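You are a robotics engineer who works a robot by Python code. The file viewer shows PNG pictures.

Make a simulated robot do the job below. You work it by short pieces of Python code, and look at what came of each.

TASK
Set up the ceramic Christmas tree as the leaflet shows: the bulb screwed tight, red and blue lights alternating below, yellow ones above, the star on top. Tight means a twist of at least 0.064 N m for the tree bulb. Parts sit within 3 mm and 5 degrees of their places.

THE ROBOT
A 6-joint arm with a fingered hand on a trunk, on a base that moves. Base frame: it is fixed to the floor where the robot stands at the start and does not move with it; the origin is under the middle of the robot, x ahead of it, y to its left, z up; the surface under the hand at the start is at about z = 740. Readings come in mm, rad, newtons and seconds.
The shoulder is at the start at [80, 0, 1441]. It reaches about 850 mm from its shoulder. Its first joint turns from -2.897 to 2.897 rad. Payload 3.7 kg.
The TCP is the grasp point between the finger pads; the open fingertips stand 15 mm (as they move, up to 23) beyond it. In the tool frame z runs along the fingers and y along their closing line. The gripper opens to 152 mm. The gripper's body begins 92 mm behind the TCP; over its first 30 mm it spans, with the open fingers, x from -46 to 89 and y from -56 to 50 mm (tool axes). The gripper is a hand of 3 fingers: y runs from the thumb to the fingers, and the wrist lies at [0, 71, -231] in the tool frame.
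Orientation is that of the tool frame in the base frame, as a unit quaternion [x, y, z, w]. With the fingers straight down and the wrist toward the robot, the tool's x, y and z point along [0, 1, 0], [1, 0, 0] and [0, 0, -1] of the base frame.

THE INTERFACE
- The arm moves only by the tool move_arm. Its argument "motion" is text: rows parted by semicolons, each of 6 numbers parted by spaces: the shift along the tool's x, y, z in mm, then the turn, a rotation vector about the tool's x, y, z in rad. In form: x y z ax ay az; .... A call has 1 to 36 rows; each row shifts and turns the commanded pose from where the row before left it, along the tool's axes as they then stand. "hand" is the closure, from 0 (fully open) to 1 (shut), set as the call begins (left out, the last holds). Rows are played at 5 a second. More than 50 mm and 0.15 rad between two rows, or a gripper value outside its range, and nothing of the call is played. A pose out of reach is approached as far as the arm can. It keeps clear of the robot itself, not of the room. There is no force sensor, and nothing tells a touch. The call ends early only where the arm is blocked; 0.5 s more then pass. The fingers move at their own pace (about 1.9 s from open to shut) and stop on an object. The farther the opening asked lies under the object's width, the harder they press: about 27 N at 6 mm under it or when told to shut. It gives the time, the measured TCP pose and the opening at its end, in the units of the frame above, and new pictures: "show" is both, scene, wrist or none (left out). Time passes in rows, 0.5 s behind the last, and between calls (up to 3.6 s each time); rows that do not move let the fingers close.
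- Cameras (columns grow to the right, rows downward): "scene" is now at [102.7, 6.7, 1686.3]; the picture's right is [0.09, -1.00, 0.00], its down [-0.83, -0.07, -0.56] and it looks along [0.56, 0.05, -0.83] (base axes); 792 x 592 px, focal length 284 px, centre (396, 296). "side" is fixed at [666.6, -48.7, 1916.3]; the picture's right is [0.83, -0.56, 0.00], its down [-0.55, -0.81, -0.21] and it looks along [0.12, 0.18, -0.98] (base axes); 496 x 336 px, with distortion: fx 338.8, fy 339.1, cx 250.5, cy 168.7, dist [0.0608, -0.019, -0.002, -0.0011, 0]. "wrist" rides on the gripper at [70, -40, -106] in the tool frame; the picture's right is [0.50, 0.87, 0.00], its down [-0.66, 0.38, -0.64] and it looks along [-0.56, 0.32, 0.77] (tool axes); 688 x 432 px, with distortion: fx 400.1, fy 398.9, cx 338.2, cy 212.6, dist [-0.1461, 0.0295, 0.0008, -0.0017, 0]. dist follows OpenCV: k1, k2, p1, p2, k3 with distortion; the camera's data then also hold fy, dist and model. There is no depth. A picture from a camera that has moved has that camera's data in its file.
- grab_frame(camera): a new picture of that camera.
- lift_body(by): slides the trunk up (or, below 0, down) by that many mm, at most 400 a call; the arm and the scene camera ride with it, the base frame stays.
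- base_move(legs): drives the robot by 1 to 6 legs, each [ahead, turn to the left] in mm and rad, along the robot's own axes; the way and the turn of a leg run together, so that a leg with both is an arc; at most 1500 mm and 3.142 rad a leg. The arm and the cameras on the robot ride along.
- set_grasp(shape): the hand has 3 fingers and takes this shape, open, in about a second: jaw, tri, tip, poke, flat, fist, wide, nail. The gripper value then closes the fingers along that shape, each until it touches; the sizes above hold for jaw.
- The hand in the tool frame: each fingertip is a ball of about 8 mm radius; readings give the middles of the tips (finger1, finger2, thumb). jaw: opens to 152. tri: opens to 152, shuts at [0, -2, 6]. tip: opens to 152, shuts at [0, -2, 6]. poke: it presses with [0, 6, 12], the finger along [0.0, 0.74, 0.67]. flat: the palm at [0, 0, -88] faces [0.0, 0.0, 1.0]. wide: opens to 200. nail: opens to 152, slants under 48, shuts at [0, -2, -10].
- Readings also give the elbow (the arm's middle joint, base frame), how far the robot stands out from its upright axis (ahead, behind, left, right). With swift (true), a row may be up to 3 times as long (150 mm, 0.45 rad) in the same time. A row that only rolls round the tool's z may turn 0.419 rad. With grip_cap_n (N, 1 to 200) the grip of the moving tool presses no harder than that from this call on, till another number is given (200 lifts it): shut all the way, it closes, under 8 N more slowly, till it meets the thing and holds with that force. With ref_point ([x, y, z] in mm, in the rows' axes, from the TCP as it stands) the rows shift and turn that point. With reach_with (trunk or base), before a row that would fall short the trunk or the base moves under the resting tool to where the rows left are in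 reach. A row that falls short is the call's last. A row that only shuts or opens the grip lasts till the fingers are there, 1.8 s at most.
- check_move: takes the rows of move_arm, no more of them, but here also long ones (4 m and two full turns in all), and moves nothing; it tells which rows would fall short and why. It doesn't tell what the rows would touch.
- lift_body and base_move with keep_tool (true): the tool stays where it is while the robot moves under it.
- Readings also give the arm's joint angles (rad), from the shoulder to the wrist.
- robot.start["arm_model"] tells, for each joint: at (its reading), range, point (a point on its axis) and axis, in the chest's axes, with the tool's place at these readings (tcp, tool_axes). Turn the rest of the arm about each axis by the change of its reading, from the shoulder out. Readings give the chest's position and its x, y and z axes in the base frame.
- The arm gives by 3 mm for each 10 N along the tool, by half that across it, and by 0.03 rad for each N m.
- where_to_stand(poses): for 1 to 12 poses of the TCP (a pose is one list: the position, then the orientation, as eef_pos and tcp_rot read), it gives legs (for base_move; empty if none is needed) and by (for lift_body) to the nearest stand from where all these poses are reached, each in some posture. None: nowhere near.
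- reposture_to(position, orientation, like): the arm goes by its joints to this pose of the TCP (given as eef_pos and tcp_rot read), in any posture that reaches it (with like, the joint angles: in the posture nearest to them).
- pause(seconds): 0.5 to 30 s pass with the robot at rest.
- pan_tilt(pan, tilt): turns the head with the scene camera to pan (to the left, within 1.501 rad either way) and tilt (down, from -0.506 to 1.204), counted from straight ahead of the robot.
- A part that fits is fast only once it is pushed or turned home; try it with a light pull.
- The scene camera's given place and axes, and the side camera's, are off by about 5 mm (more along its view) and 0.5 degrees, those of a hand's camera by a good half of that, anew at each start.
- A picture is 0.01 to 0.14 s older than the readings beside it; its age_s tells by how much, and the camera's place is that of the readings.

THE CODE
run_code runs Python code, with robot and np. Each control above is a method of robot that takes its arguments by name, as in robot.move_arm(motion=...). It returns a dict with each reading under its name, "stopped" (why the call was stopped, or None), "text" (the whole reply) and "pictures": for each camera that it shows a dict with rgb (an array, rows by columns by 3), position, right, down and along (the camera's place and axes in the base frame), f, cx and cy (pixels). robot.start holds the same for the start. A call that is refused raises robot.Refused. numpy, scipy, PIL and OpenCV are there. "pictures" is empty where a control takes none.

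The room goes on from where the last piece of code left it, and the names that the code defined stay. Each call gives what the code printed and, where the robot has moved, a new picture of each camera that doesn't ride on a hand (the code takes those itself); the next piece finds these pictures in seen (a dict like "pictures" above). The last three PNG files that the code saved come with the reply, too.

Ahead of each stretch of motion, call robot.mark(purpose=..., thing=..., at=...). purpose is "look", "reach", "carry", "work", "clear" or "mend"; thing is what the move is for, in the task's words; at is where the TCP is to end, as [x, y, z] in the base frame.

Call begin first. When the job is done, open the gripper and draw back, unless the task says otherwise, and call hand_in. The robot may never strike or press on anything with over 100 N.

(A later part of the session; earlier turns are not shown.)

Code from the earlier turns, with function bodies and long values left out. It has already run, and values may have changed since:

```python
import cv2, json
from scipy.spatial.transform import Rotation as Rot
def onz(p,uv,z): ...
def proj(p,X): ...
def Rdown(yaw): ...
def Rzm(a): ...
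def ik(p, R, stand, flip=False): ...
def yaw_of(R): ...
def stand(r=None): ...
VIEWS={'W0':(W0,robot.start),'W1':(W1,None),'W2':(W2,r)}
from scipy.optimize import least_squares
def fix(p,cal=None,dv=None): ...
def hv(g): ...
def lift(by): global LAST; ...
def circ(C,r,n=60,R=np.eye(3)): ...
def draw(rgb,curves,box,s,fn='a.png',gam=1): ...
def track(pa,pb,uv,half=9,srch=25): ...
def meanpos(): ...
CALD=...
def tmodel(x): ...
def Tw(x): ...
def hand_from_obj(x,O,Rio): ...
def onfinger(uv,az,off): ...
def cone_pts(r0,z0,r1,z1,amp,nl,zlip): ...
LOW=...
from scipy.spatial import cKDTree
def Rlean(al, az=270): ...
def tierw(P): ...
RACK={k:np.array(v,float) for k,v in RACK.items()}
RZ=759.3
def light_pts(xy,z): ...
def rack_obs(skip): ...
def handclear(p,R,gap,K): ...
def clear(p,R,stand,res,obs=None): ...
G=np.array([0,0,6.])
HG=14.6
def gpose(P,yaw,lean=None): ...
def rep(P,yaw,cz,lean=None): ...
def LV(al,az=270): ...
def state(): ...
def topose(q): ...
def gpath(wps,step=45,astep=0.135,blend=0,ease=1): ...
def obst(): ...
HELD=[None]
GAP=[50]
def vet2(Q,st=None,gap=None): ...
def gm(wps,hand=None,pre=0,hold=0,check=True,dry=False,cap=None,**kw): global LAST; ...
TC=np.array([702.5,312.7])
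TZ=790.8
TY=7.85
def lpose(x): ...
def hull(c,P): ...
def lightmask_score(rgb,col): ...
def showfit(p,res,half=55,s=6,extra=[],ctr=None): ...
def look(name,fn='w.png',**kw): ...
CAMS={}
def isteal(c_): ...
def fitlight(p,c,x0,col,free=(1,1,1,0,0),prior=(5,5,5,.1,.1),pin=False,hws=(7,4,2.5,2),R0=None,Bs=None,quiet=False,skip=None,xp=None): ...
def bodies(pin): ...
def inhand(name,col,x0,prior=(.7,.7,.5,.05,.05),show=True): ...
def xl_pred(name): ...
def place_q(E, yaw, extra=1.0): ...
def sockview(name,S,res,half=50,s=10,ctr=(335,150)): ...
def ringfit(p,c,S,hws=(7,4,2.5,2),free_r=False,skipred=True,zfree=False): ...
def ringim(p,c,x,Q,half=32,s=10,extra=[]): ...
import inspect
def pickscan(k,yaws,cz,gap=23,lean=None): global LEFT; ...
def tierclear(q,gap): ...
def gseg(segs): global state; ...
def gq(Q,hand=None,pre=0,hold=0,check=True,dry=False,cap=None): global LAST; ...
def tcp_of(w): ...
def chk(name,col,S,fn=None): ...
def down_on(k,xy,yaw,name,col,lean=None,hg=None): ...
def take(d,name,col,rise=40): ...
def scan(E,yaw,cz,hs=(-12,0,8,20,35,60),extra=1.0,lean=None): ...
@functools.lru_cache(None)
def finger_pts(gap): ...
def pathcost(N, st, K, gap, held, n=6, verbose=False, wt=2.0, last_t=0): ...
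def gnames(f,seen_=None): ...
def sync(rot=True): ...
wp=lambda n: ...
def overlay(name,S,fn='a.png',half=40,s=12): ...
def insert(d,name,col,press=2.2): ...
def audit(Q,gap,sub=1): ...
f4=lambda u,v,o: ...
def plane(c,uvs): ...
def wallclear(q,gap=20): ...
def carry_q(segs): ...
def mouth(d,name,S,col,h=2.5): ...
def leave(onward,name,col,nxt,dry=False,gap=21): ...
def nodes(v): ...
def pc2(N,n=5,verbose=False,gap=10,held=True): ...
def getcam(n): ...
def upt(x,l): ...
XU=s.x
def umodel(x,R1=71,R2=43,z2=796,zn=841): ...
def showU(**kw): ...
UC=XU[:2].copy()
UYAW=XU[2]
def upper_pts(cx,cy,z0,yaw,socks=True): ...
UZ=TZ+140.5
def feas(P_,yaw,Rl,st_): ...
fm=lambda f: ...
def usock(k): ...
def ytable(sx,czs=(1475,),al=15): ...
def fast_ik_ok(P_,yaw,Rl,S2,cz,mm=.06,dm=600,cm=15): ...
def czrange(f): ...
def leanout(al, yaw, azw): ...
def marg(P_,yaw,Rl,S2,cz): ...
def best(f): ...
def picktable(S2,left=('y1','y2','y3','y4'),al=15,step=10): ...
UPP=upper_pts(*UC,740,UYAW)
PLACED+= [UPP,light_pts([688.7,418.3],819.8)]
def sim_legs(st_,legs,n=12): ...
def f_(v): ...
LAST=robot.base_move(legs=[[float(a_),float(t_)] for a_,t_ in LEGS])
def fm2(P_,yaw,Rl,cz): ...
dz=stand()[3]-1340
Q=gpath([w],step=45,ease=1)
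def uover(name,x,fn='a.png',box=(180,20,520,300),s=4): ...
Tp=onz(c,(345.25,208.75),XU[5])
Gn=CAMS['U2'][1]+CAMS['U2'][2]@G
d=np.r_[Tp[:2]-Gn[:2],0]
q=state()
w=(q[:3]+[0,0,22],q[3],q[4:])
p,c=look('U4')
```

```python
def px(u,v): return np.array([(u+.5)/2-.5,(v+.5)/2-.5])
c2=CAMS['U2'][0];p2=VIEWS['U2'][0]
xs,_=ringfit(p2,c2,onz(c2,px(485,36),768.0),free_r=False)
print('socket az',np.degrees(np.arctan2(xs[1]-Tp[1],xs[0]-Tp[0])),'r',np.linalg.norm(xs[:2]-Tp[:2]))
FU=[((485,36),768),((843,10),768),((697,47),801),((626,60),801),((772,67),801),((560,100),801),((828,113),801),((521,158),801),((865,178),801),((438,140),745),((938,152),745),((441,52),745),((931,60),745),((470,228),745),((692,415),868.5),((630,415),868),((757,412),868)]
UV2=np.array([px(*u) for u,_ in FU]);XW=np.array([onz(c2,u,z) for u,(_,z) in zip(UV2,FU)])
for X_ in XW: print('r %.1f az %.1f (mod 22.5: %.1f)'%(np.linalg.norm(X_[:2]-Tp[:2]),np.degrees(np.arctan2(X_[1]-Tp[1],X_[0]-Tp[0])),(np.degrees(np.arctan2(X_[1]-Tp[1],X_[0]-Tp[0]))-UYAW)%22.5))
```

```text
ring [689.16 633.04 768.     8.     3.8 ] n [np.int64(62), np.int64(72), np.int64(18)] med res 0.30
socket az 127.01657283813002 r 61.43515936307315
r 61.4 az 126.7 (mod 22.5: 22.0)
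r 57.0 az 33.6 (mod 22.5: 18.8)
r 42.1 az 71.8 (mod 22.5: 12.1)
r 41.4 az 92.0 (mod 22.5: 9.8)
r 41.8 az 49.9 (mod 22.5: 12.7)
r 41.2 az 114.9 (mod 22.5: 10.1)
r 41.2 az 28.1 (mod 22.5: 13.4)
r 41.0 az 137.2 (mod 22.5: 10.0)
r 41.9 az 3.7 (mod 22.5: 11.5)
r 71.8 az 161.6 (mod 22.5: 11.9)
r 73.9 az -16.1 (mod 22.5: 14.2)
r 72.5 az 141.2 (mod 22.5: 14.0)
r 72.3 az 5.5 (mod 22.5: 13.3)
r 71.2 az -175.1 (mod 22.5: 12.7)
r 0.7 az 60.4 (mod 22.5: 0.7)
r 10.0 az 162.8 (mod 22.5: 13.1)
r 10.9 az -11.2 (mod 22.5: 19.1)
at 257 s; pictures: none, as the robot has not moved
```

```python
UYAW=-52.9;RU0=Rzm(np.radians(UYAW));OU0=np.r_[Tp[:2],740.]
XLOC=(XW-OU0)@RU0
def upose(name,use=None,ref='U2',half=6,quiet=False,x0=None):
    p_=VIEWS[name][0];c_,t_,R_=CAMS[name];use=np.array(use if use is not None else range(len(UV2)))
    def hp(im):
        a=cv2.cvtColor(im,cv2.COLOR_RGB2GRAY).astype(np.float32);a=np.log(a+8);a=a-cv2.GaussianBlur(a,(0,0),6);return np.clip(128+a*110,0,255).astype(np.uint8)
    q_,st_,_=cv2.calcOpticalFlowPyrLK(hp(VIEWS[ref][0]['rgb']),hp(p_['rgb']),UV2[use].astype(np.float32).reshape(-1,1,2),(UV2[use]+UOFF[0]).astype(np.float32).reshape(-1,1,2),winSize=(2*half+1,)*2,maxLevel=0,criteria=(3,50,1e-3),flags=cv2.OPTFLOW_USE_INITIAL_FLOW)
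    q_=q_[:,0].astype(float);t2,R2=CAMS['U2'][1:]
    Rt0=R2.T@RU0;ot0=R2.T@(OU0+[0,0,115]-t2)
    def pose(x_):
        Rt=Rot.from_rotvec(x_[3:]).as_matrix()@Rt0;return Rt,ot0+x_[:3]-Rt@[0,0,115.]
    def f(x_):
        Rt,ot=pose(x_);return np.r_[((proj(c_,(XLOC[use]@Rt.T+ot)@R_.T+t_)-q_)/.3).ravel(),(x_[:3]-[-.8,0,0])/[.7,.7,1.5]]
    s_=least_squares(f,np.zeros(6),loss='cauchy',x_scale=[1,1,1,.01,.01,.01]);Rt,ot=pose(s_.x)
    Rw=R_@Rt;ow=R_@ot+t_;UH['R']=Rt;UH['o']=ot
    print(name,'moved in hand',s_.x[:3],np.degrees(s_.x[3:]),'| bottom',ow,'tilt',np.degrees(np.cross([0,0,1],Rw[:,2])[:2]),'yaw %.2f'%np.degrees(np.arctan2(Rw[1,0],Rw[0,0])))
    if not quiet: print(' res',np.linalg.norm(s_.fun[:-3].reshape(-1,2),axis=1).round(1)*.3)
    return Rw,ow
UH={};UOFF=[np.array([-2.,-.5])]
upose('U3');upose('U4')
UL=upper_pts(0,0,0,0);HELD[0]=(UL[::9]@UH['R'].T+UH['o'])
def uplace(h,dxy=(0,0),dyaw=0):
    # hand state that puts the upper tier upright over the peg, its bottom h above the seat
    Rw=Rzm(np.radians(TY+45-180+dyaw));R_=Rw@UH['R'].T;t_=np.r_[np.array(TC)+dxy,UZ+h]-R_@UH['o']
    z_=R_[:,2];ax=np.cross([0,0,-1.],z_);T_=Rot.from_rotvec(ax).as_matrix();y_=yaw_of(T_.T@R_);y_+=360*round((-120-y_)/360)
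    return t_+R_@G,y_,Rot.from_matrix(Rdown(np.radians(y_)).T@R_).as_rotvec()
print(uplace(22))
```

```text
U3 moved in hand [ 0.23 -0.95 -0.59] [ 0.01  0.05 -0.44] | bottom [725.85 584.21 739.36] tilt [ 0.01 -0.04] yaw -52.42
 res [0.03 0.09 0.06 0.06 0.09 0.06 0.15 0.24 0.06 0.66 0.39 0.18 0.12 0.03 0.18 0.09 0.36]
U4 moved in hand [ 0.34 -0.93 -0.52] [-0.02 -0.06 -0.91] | bottom [724.67 584.5  761.96] tilt [-0.04 -0.06] yaw -51.93
 res [ 0.63  0.24  0.09  0.21  0.15  0.33  0.09  0.21  1.17  0.96 28.95  0.54 72.06  0.15  0.18  0.18  0.06]
(array([ 702.39,  312.86, 1067.54]), np.float64(-121.34964753281531), array([0., 0., 0.]))
at 257 s; pictures: none, as the robot has not moved
```

```python
TC=np.array([703.3,312.4]);TY=8.05;LOWW=tierw(LOW)
w=uplace(22);robot.mark(purpose='carry',thing='upper tier',at=tcp_of(w))
lift(1476-stand()[3]);sync();q=state()
Q=gpath([([722,520,1062],-60,np.zeros(3)),([708,380,w[0][2]+9],-104,np.zeros(3)),w],step=24,astep=.09,blend=40,ease=3)
ok=gq(Q,dry=True)
if ok:
    gq(Q);print(LAST['fingertips']);p,c=look('U5');upose('U5')
```

```text
t 258.8 cmd [ 725.69  584.19 1017.72] yaw -46.0 | cam [-0.1 -0.6  0.2] eef [ 0.5  0.3 -0. ] fk [ 0.1 -0.5 -0.1] | rot [ 1.  1. -2.] gap 18.3 cz 1476.8 
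vet 18 rows: joints 0.21 reach 585 leaflet 82 hand 113 (row 17) held 15 forearm 99
vet 18 rows: joints 0.21 reach 585 leaflet 82 hand 113 (row 17) held 15 forearm 99
t 262.9 cmd [ 703.18  312.55 1073.54] yaw -121.1 | cam [ 1.9 -0.1  1.6] eef [ 1.8 -0.   1.1] fk [3.1 0.8 1.7] | rot [-0.  3.  7.] gap 18.3 cz 1477.4 
[[14.7, 8.4, 5.9], [-12.5, 7.4, 5.4], [0.0, -15.9, 5.3]]
U5 moved in hand [ 0.94 -0.68 -1.12] [ 0.83 -0.78 -1.  ] | bottom [705.24 314.23 955.37] tilt [1.07 0.35] yaw -126.49
 res [ 1.05  0.45  0.09  0.24  0.6   0.69  0.33  0.06  0.33  3.06 23.19  6.3   6.78  1.5   0.09  1.23  1.41]
at 263 s; pictures: scene, side, w.png
```

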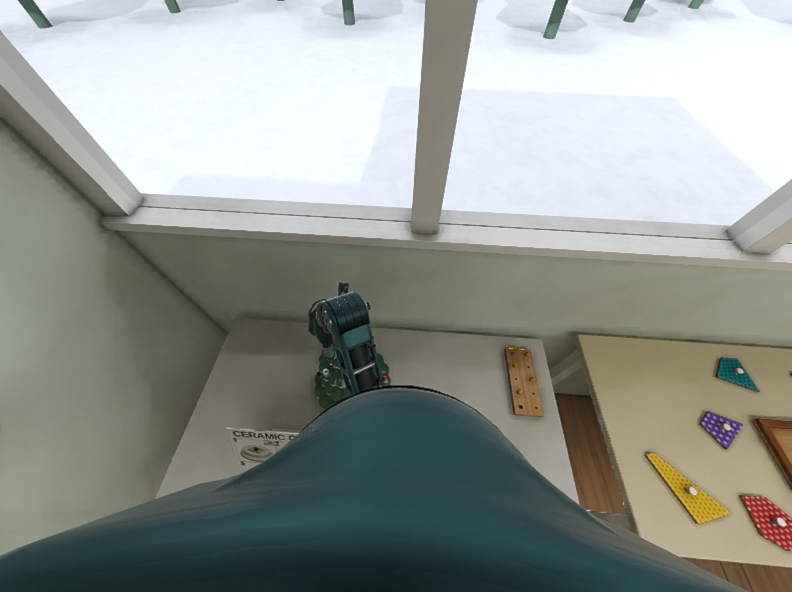

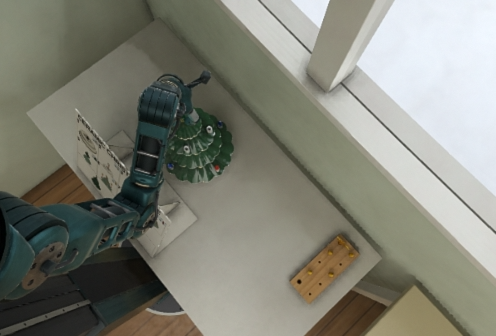

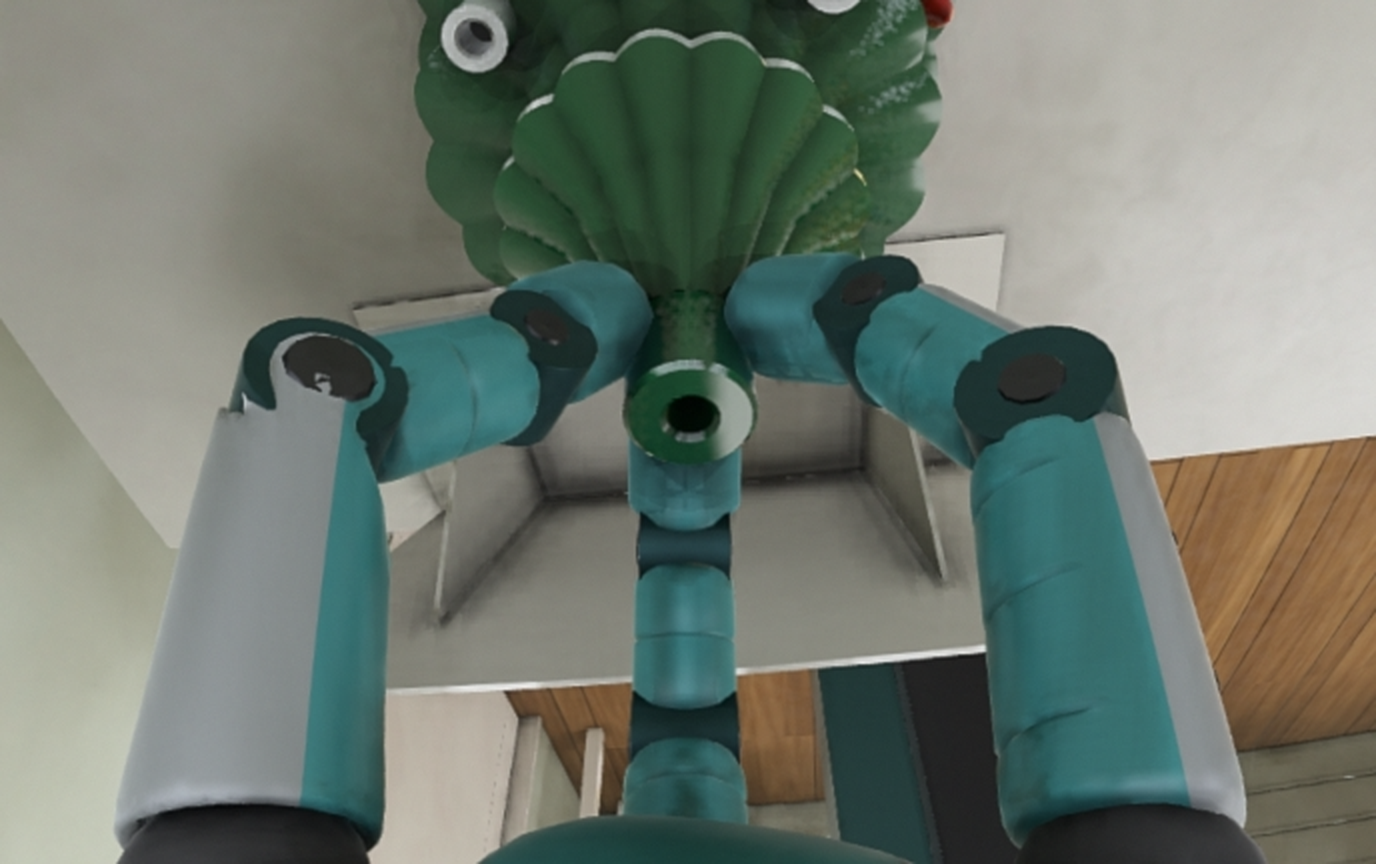

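```python
Rw,ow=upose('U5',use=[0,2,3,4,5,6,7,8,14,15,16])
sd=robot.grab_frame(camera='side')['pictures']['side'];cD=fix(sd,CALD)
def uworld(Rw,ow): return [C_@Rw.T+ow-[0,0,0] for C_ in [C0-[0,0,740] for C0 in umodel([0,0,0,61.3,768,868.5],R1=71,R2=41.6,z2=801,zn=847)]]
LW=[([718.6,206.2],'r'),([597.7,297.0],'b'),([809.2,327.6],'b'),([688.7,418.3],'r')]
ex=[(proj(cD,C_),(255,255,0)) for k,C_ in enumerate(uworld(Rw,ow)) if k in (0,4,5,6,7)]+[(proj(cD,circ([*xy,833],6.5)),(255,0,255)) for xy,_ in LW]+[(proj(cD,tmodel([*TC,TZ,0,0,np.radians(TY)])[1]),(0,255,255))]
draw(sd['rgb'],ex,(150,95,245,190),12,None,.7).save('a.png')
c_=CAMS['U5'][0];draw(VIEWS['U5'][0]['rgb'],[(proj(c_,C_),(255,255,0)) for C_ in uworld(Rw,ow)]+[(proj(c_,circ([718.6,206.2,h],r_1)),(255,0,255)) for h,r_1 in ((820,6.5),(833.3,6.5),(848,1))],(190,0,500,240),4,None,.7).save('b.png')
```

```text
U5 moved in hand [ 0.27 -0.66 -0.31] [ 0.8  -0.2  -1.02] | bottom [705.63 313.92 954.56] tilt [ 0.75 -0.14] yaw -126.46
 res [0.15 0.03 0.24 0.42 0.51 0.12 0.45 0.66 1.35 0.69 2.82]
at 263 s; pictures: a.png, b.png
```

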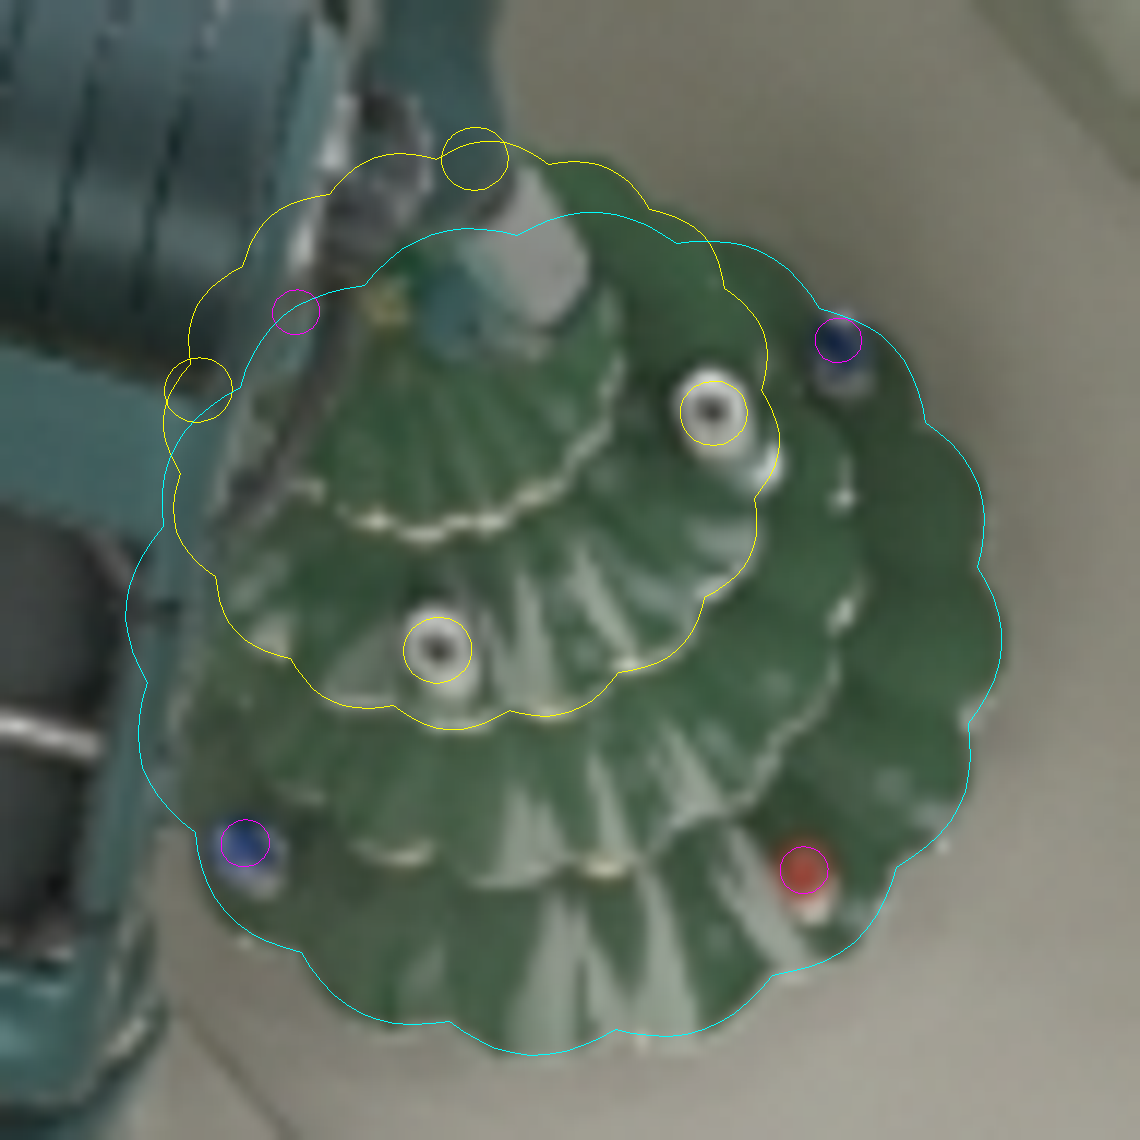

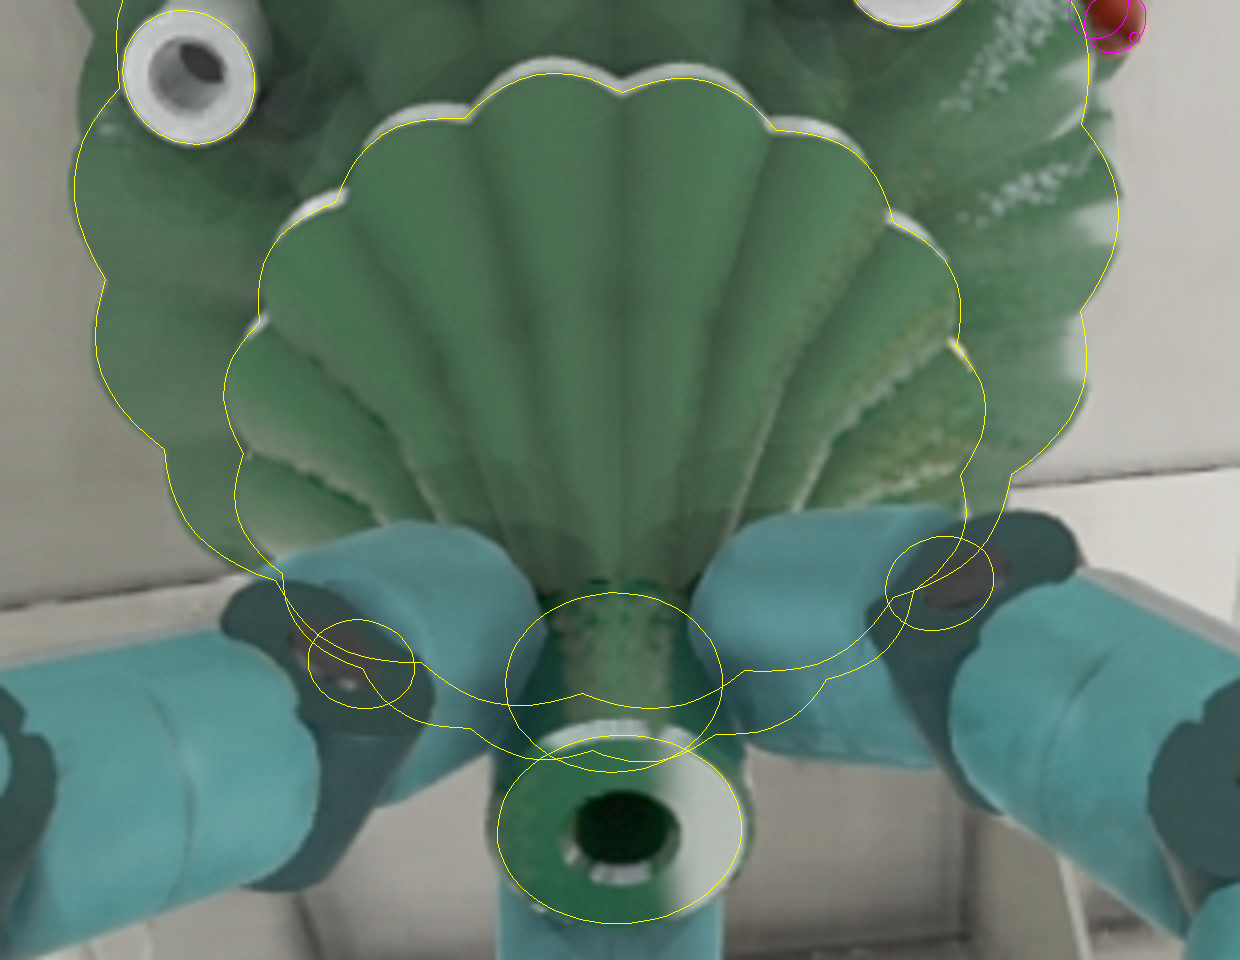

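```python
sync();w=uplace(15.5);print(w,state())
robot.mark(purpose='carry',thing='upper tier',at=tcp_of(w));gm([w],step=4,ease=0,check=False)
p,c=look('U6');Rw,ow=upose('U6',use=[0,2,3,4,5,6,7,8,14,15,16])
def sidecheck(Rw,ow,fn='a.png'):
    sd=robot.grab_frame(camera='side')['pictures']['side'];cD=fix(sd,CALD)
    ex=[(proj(cD,C_),(255,255,0)) for k,C_ in enumerate(uworld(Rw,ow)) if k in (0,4,5,6,7)]+[(proj(cD,circ([*xy,833],6.5)),(255,0,255)) for xy,_ in LW]
    draw(sd['rgb'],ex,(150,95,245,190),10,None,.7).save(fn)
sidecheck(Rzm(np.radians(TY+45)),np.r_[TC,ow[2]])
```

```text
(array([ 703.38,  312.74, 1061.23]), np.float64(-121.26266876811437), array([-0.01,  0.  , -0.  ])) [ 705.43  312.76 1068.98 -120.77    0.     -0.      0.  ]
vet 3 rows: joints 0.21 reach 332 leaflet 83 hand 106 (row 2) held 35 forearm 99
t 264.0 cmd [ 703.4   312.81 1067.23] yaw -121.3 | cam [-0.9  0.3  0.4] eef [-0.3 -0.1  0.6] fk [-0.2  0.5  1.1] | rot [-5. -7.  2.] gap 18.3 cz 1477.4 
U6 moved in hand [ 0.16 -0.6  -0.59] [ 0.87  0.25 -1.12] | bottom [704.43 311.75 947.78] tilt [-0.43 -0.85] yaw -126.74
 res [0.18 0.06 0.12 0.18 0.48 0.15 0.33 0.45 1.44 1.89 2.67]
at 264 s; pictures: scene, side, w.png, a.png
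```

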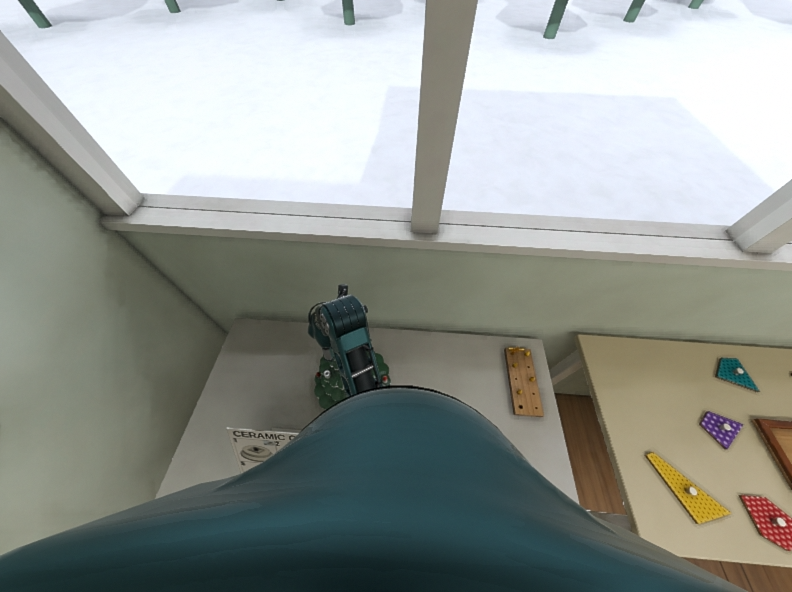

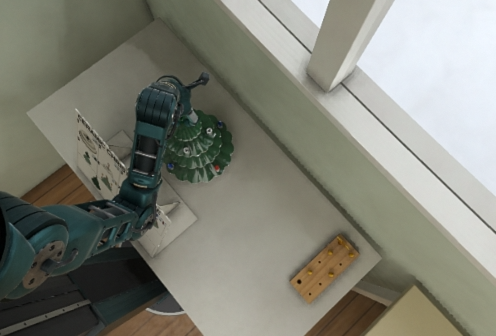

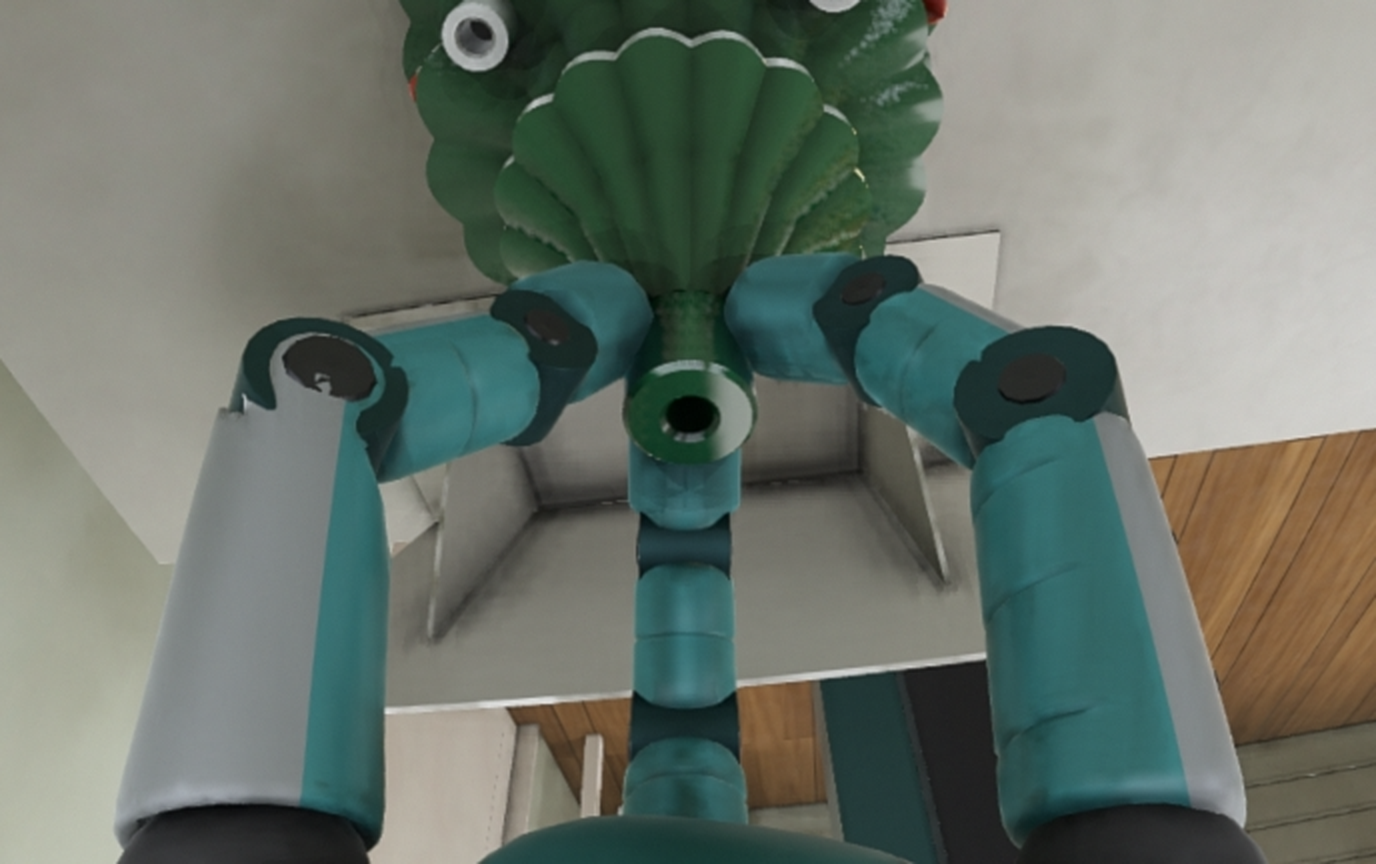

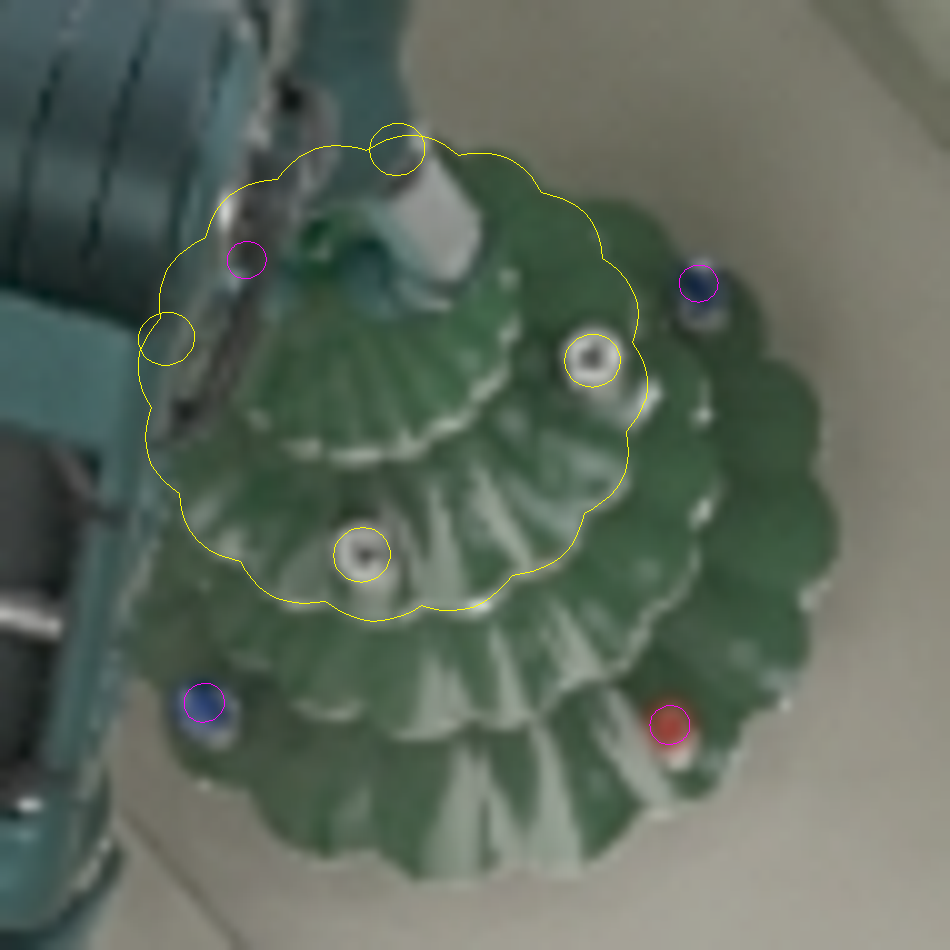

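```python
USE=[0,2,3,4,5,6,7,8,14,15,16]
sync(False);q=state();z0=meanpos()[2]
robot.mark(purpose='work',thing='upper tier',at=tcp_of((q[:3]+[-.6,.3,-19],q[3],q[4:])))
gm([(q[:3]+[-.6,.3,-8],q[3],q[4:])],step=2.7,ease=0,check=False);dz1=meanpos()[2]-z0;print('moved',dz1)
p,c=look('U7');Rw,ow=upose('U7',use=USE)
if dz1<-6.3:
    q=state();gm([(q[:3]+[0,0,-11.5],q[3],q[4:])],step=3,ease=0,check=False);print('moved',meanpos()[2]-z0)
    p,c=look('U8');Rw,ow=upose('U8',use=USE)
sidecheck(Rzm(np.radians(TY+45)),np.r_[TC,UZ])
```

```text
vet 3 rows: joints 0.22 reach 335 leaflet 83 hand 99 (row 2) held 29 forearm 99
t 265.1 cmd [ 702.32  313.34 1059.92] yaw -121.3 | cam [-0.3 -0.2 -0.1] eef [-0.3 -0.8 -1.3] fk [-0.7 -0.  -0.2] | rot [-5. -6.  1.] gap 18.3 cz 1477.4 
moved -8.543961907525272
U7 moved in hand [ 0.22 -0.6  -0.23] [ 1.03  0.14 -1.09] | bottom [703.28 312.01 938.88] tilt [-0.25 -0.76] yaw -126.79
 res [0.18 0.06 0.24 0.06 0.45 0.03 0.6  1.08 1.05 0.69 2.88]
vet 4 rows: joints 0.23 reach 341 leaflet 84 hand 87 (row 3) held 21 forearm 99
t 266.4 cmd [ 702.32  313.34 1048.42] yaw -121.3 | cam [ 0.5 -1.1  1.4] eef [-1.6 -1.3  0.4] fk [-0.7 -0.8  1.3] | rot [-3. -9.  1.] gap 18.4 cz 1477.5 
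moved -18.45038179247922
U8 moved in hand [ 0.43 -0.72 -0.73] [ 1.05 -0.46 -1.01] | bottom [702.61 312.1  929.46] tilt [ 0.15 -0.41] yaw -126.91
 res [0.18 0.12 0.27 0.42 0.78 0.12 0.69 0.78 0.87 0.12 3.24]
at 266 s; pictures: scene, side, w.png, a.png
```

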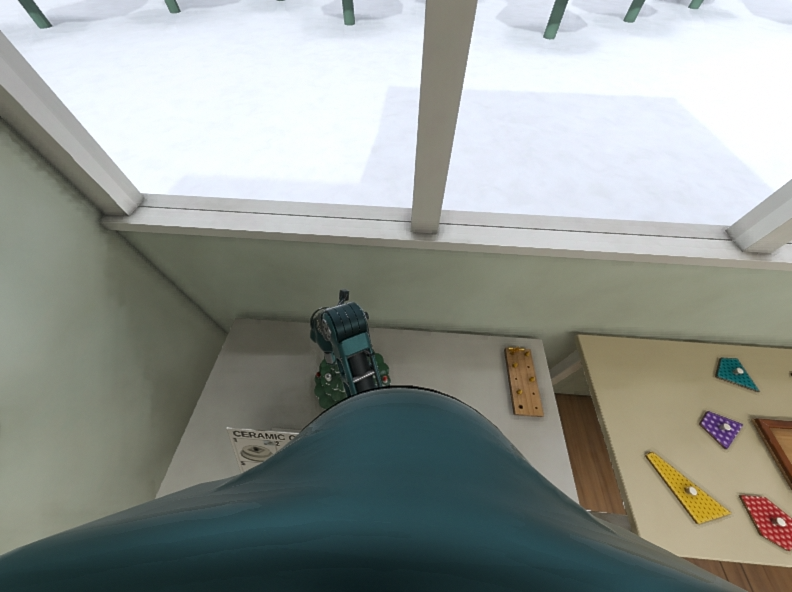

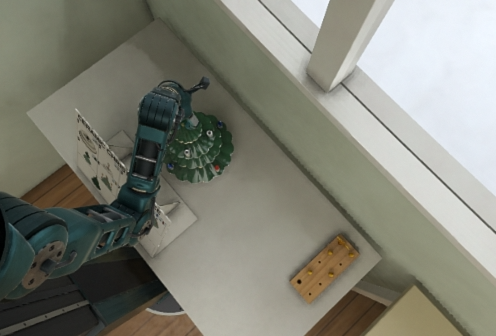

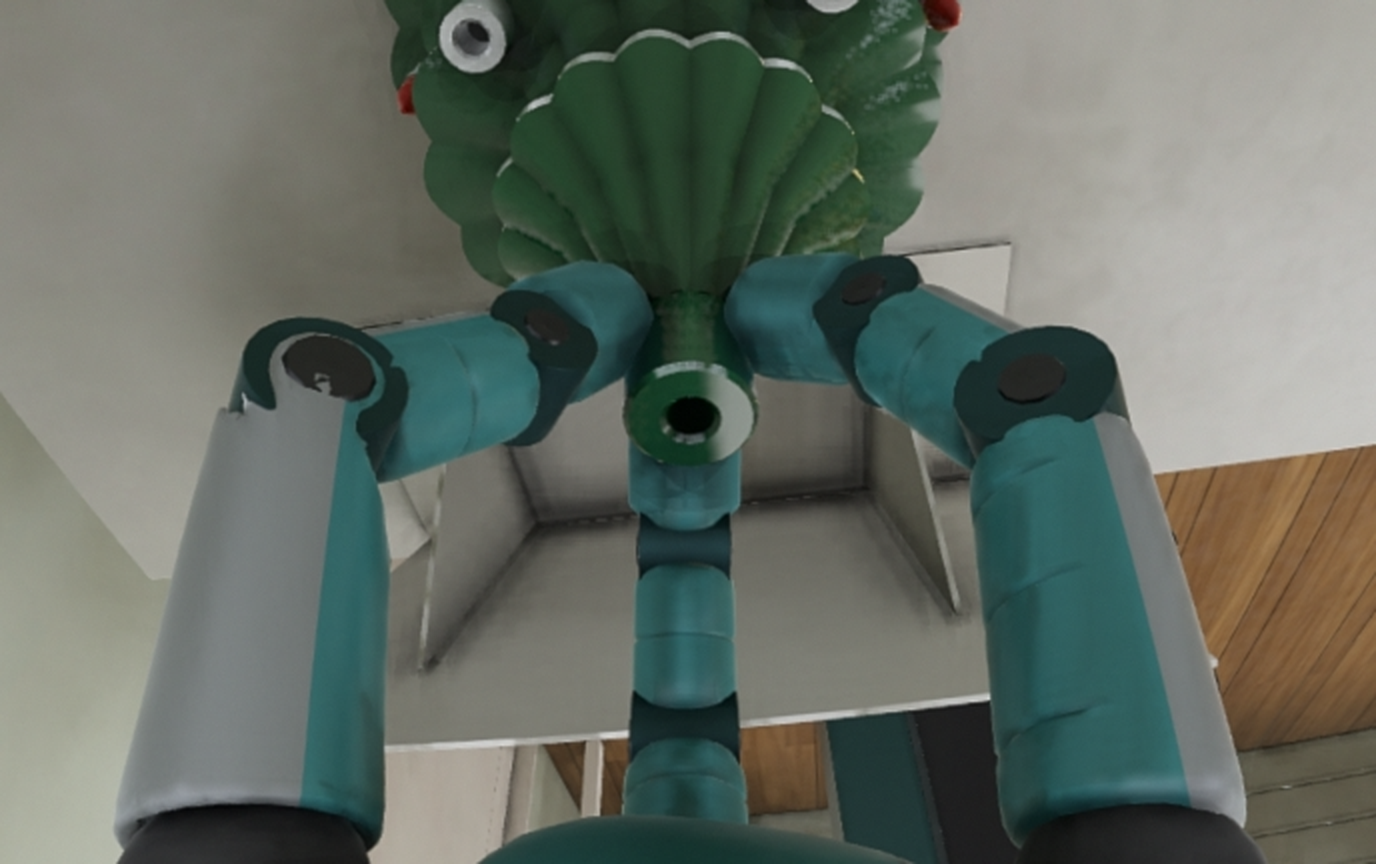

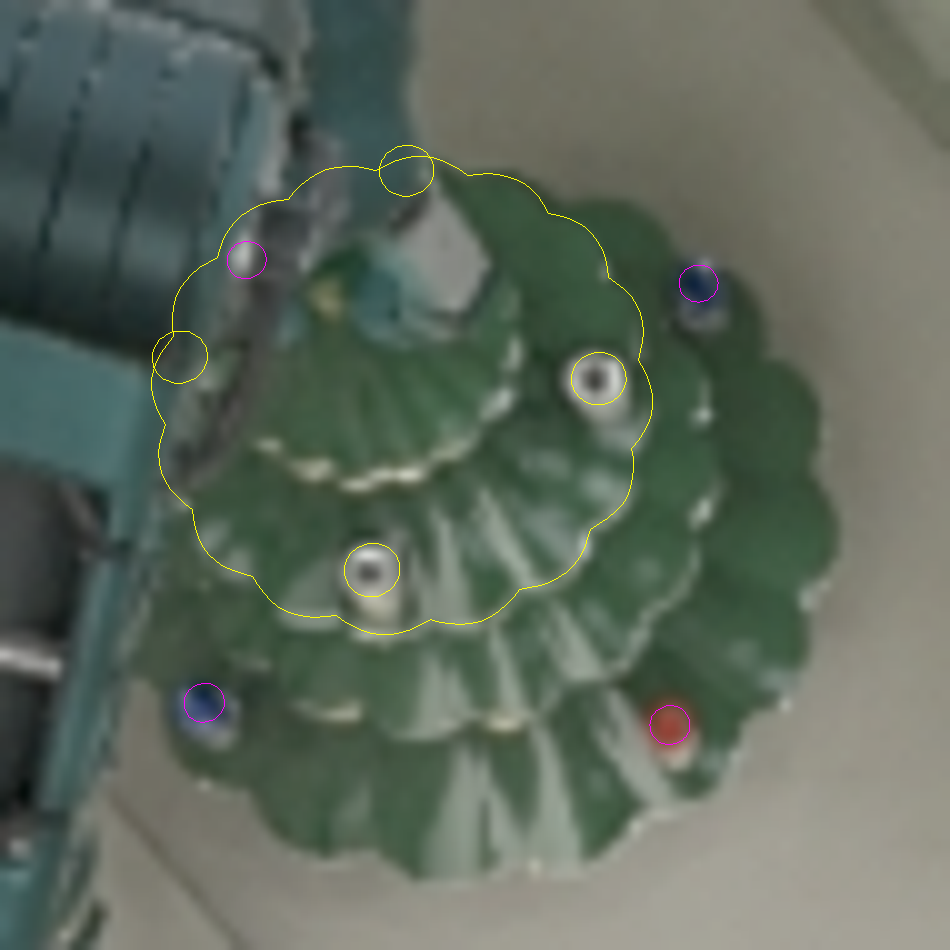

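```python
q=state();z0=meanpos()[2]
robot.mark(purpose='work',thing='upper tier',at=tcp_of((q[:3]+[0,0,-3.5],q[3],q[4:])))
gm([(q[:3]+[0,0,-3.5],q[3],q[4:])],step=1.8,ease=0,check=False);print('moved',meanpos()[2]-z0)
p,c=look('U9');Rw,ow=upose('U9',use=USE)
uvs=[px(1010,243),px(422,670),px(957,610),px(537,524),px(868,487),px(948,18)]
print(track(VIEWS['U8'][0],p,uvs)-np.array(uvs));print(track(VIEWS['U7'][0],VIEWS['U8'][0],uvs)-np.array(uvs))
```

```text
vet 2 rows: joints 0.24 reach 344 leaflet 85 hand 84 (row 1) held 19 forearm 99
t 267.3 cmd [ 702.32  313.34 1044.92] yaw -121.3 | cam [ 0.8 -0.9  4.4] eef [-1.3 -1.   3.4] fk [-0.8  0.7  3. ] | rot [ -2. -10.   1.] gap 18.7 cz 1476.1 
moved -0.960493750364094
U9 moved in hand [ 0.37 -0.31 -0.73] [ 0.99 -0.63 -1.05] | bottom [702.4  312.64 928.51] tilt [ 0.24 -0.32] yaw -126.86
 res [0.24 0.09 0.33 0.18 0.24 0.15 0.63 1.47 0.09 1.17 2.79]
[[ 0.43  1.06]
 [ 1.31 -0.49]
 [ 0.13 -0.05]
 [ 1.2   0.54]
 [-0.34  0.99]
 [ 0.33  0.98]]
[[ 2.67  4.62]
 [-0.84 10.97]
 [14.56 32.19]
 [-2.18  7.24]
 [ 2.13  6.05]
 [ 3.71  3.6 ]]
at 267 s; pictures: scene, side, w.png
```

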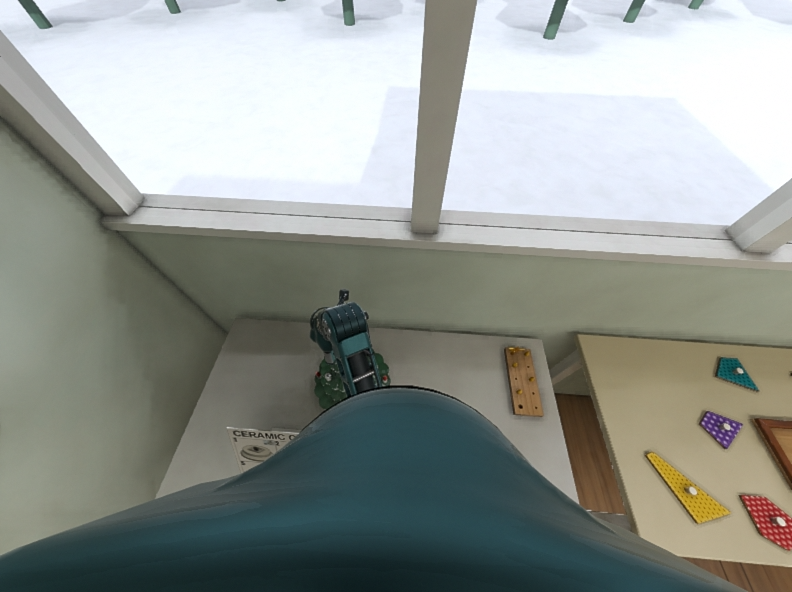

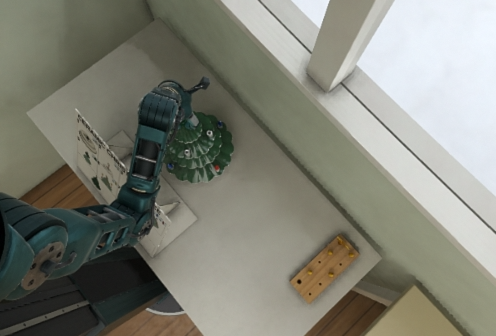

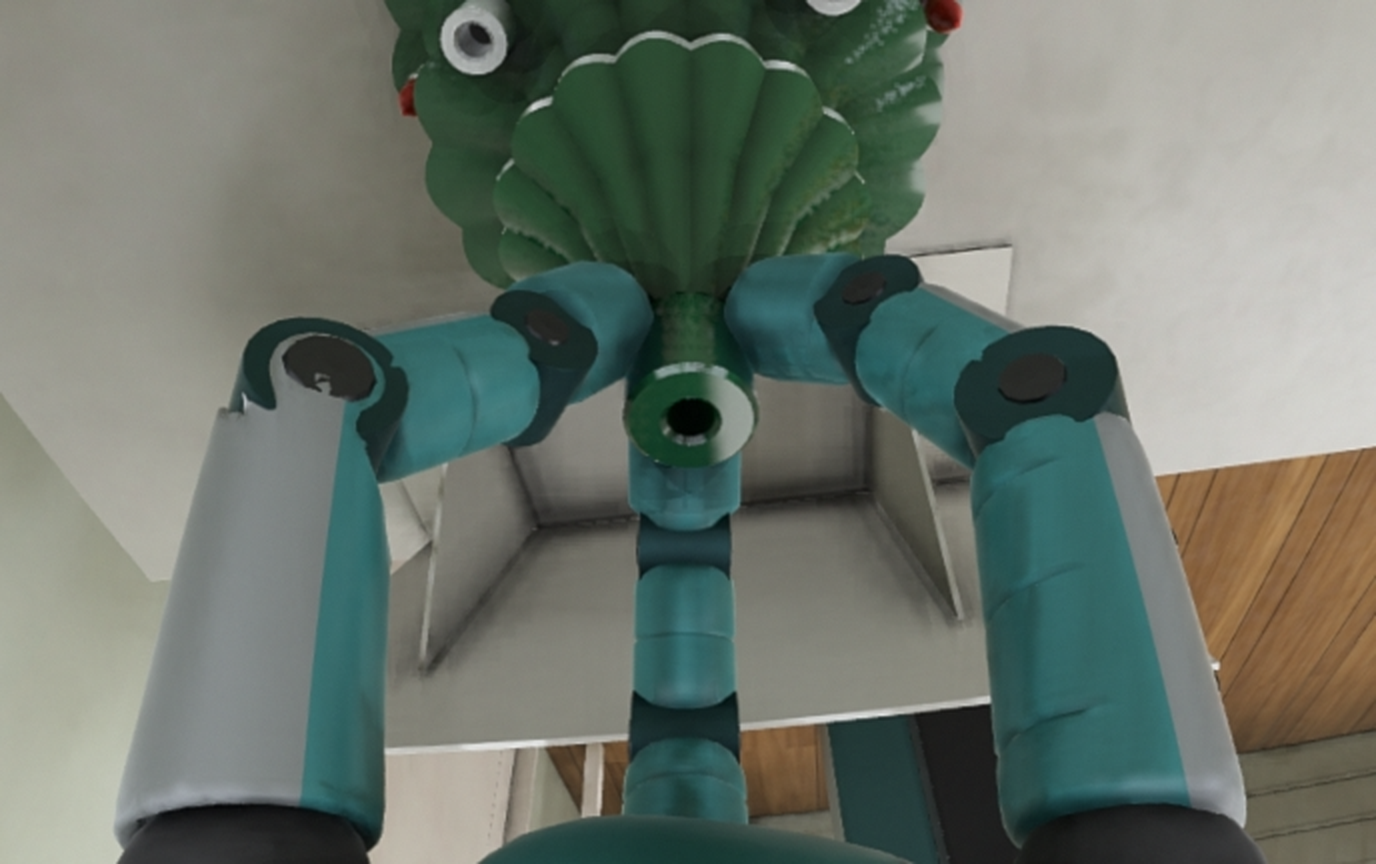

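```python
UZ=930.0;UCT=np.array([702.9,312.4]);UY=53.1
_src=inspect.getsource(upper_pts).replace('45.3,45.3','44,44').replace('np.arange(32,45,2.5)','np.arange(32,44,2.5)').replace('10.4,10.4','10.8,10.8');exec(_src)
HELD[0]=None
UPW=upper_pts(*UCT,UZ,UY,False);PLACED.append(UPW);KU=cKDTree(UPW)
def usock(k): a_=np.radians(UY+90*k);return np.r_[UCT+61.3*np.array([np.cos(a_),np.sin(a_)]),UZ+28]
def audit(Q,gap,sub=1,st_=None):
    st_=st_ or stand();KA=obst();Qa=np.vstack([state(),Q])
    for a,b in zip(Qa[:-1],Qa[1:]):
        for t in np.arange(1,sub+1)/sub:
            x=a*(1-t)+b*t;p_,R_=topose(x);r_1=ik(p_,R_,st_)
            print(x[:4].round(0),'lean %.0f'%np.degrees(np.linalg.norm(x[4:])),'x' if r_1 is None else 'j %.2f j7 %.1f d %.0f leaf %.0f'%(r_1[3],r_1[0][6],r_1[4],clear(p_,R_,st_,r_1)),'hand %.1f'%handclear(p_,R_,gap,KA),'' if HELD[0] is None else 'held %.0f'%KA.query(HELD[0]@R_.T+p_)[0].min())
for y_ in (-160,-150,-140): print(y_,[(cz,fm2([*RACK['y1'],RZ+HG],y_,Rlean(15),cz),fm2([*RACK['y1'],RZ+HG+45],y_,Rlean(15),cz)) for cz in (1345,1360)])
q=state();dz=stand()[3]-1350
Q=gseg([([(q[:3]+[0,0,12],q[3],q[4:])],dict(step=13)),([(q[:3]+[0,0,38],q[3],q[4:])],dict(step=27)),([([722,225,1074],-132,LV(3)),([770,-60,1000],-150,LV(10)),([*RACK['y1'],RZ+HG+45+dz],-150,LV(15))],dict(step=45,blend=60,ease=0))])
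Q=np.vstack([Q[:-1],(Q[-2]+2*Q[-1])/3,Q[-1]]);audit(Q,34)
```

```text
-160 [(1345, 'm0.66 d591 c142 j7 1.9', 'm0.58 d568 c128 j7 2.0'), (1360, 'm0.52 d600 c164 j7 1.8', 'm0.64 d575 c141 j7 2.0')]
-150 [(1345, 'm0.65 d592 c144 j7 1.7', 'm0.52 d569 c130 j7 1.8'), (1360, 'm0.50 d601 c167 j7 1.7', 'm0.58 d576 c142 j7 1.8')]
-140 [(1345, 'm0.63 d593 c146 j7 1.6', 'm0.45 d570 c132 j7 1.7'), (1360, 'm0.47 d602 c170 j7 1.5', 'm0.51 d578 c144 j7 1.6')]
[ 702.  313. 1051. -121.] lean 1 j 0.23 j7 2.8 d 337 leaf 83 hand 2.9 
[ 702.  313. 1077. -121.] lean 1 j 0.19 j7 2.8 d 323 leaf 82 hand 12.9 
[ 712.  270. 1076. -126.] lean 2 j 0.19 j7 2.8 d 315 leaf 81 hand 17.1 
[ 721.  227. 1071. -131.] lean 3 j 0.17 j7 2.7 d 314 leaf 81 hand 54.2 
[ 729.  185. 1063. -134.] lean 4 j 0.16 j7 2.7 d 319 leaf 81 hand 91.9 
[ 736.  143. 1053. -137.] lean 5 j 0.16 j7 2.6 d 330 leaf 82 hand 121.1 
[ 743.  101. 1042. -140.] lean 6 j 0.17 j7 2.5 d 345 leaf 82 hand 155.9 
[ 750.   59. 1031. -143.] lean 7 j 0.18 j7 2.4 d 365 leaf 82 hand 185.9 
[ 757.   17. 1020. -145.] lean 8 j 0.19 j7 2.4 d 388 leaf 86 hand 218.4 
[ 764.  -26. 1009. -148.] lean 9 j 0.22 j7 2.3 d 415 leaf 93 hand 251.6 
[ 769.  -68.  997. -149.] lean 10 j 0.26 j7 2.2 d 443 leaf 105 hand 238.3 
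[ 773. -110.  984. -150.] lean 11 j 0.30 j7 2.1 d 474 leaf 123 hand 208.4 
[ 776. -152.  971. -150.] lean 13 j 0.35 j7 2.0 d 506 leaf 147 hand 181.6 
[ 779. -193.  958. -150.] lean 14 j 0.43 j7 1.9 d 539 leaf 179 hand 162.2 
[ 780. -221.  949. -150.] lean 15 j 0.50 j7 1.8 d 562 leaf 207 hand 148.2 
[ 781. -235.  945. -150.] lean 15 j 0.55 j7 1.8 d 574 leaf 223 hand 142.2
at 267 s; pictures: none, as the robot has not moved
```

```python
robot.mark(purpose='clear',thing='upper tier',at=tcp_of(Q[1]))
gq(Q[:2],hand=hv(34),pre=1)
p,c=look('U10',fn='b.png')
robot.mark(purpose='reach',thing='yellow light',at=tcp_of(Q[-1]-[0,0,dz,0,0,0,0]))
gq(Q[2:],hand=hv(26));lift(-dz)
p,c=look('Y1a')
res=fitlight(p,c,[*RACK['y1'],RZ,0,0],'y',free=(1,1,0,0,0));showfit(p,res).save('a.png')
```

```text
vet 2 rows: joints 0.19 reach 337 leaflet 82 hand 3 (row 0) held 99 forearm 99
t 269.2 cmd [ 702.32  313.34 1082.92] yaw -121.3 | cam [-1.7  1.4 -0.3] eef [-0.6  1.2 -1.7] fk [-1.5  0.5 -3. ] | rot [-4. -9.  2.] gap 33.6 cz 1475.0 
vet 14 rows: joints 0.16 reach 572 leaflet 80 hand 18 (row 0) held 99 forearm 99
t 272.5 cmd [ 782.67 -234.66  950.8 ] yaw -150.0 | cam [-4.5 -3.1 -0.2] eef [-4.4 -0.8 -0.4] fk [-4.6 -3.4  1.4] | rot [ 1. -7. -4.] gap 25.5 cz 1477.2 
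t 274.5 cmd [ 782.67 -234.66  824.7 ] yaw -150.0 | cam [-3.5 -1.2  1.5] eef [-4.2 -0.7 -0.2] fk [-6.1 -1.4 -0.2] | rot [ 2. -7. -4.] gap 25.5 cz 1348.4 
light [ 781.45 -236.41  759.3 ] tilt [0. 0.] n 111 mean res 0.19 med 0.21
at 275 s; pictures: scene, side, b.png, w.png, a.png
```

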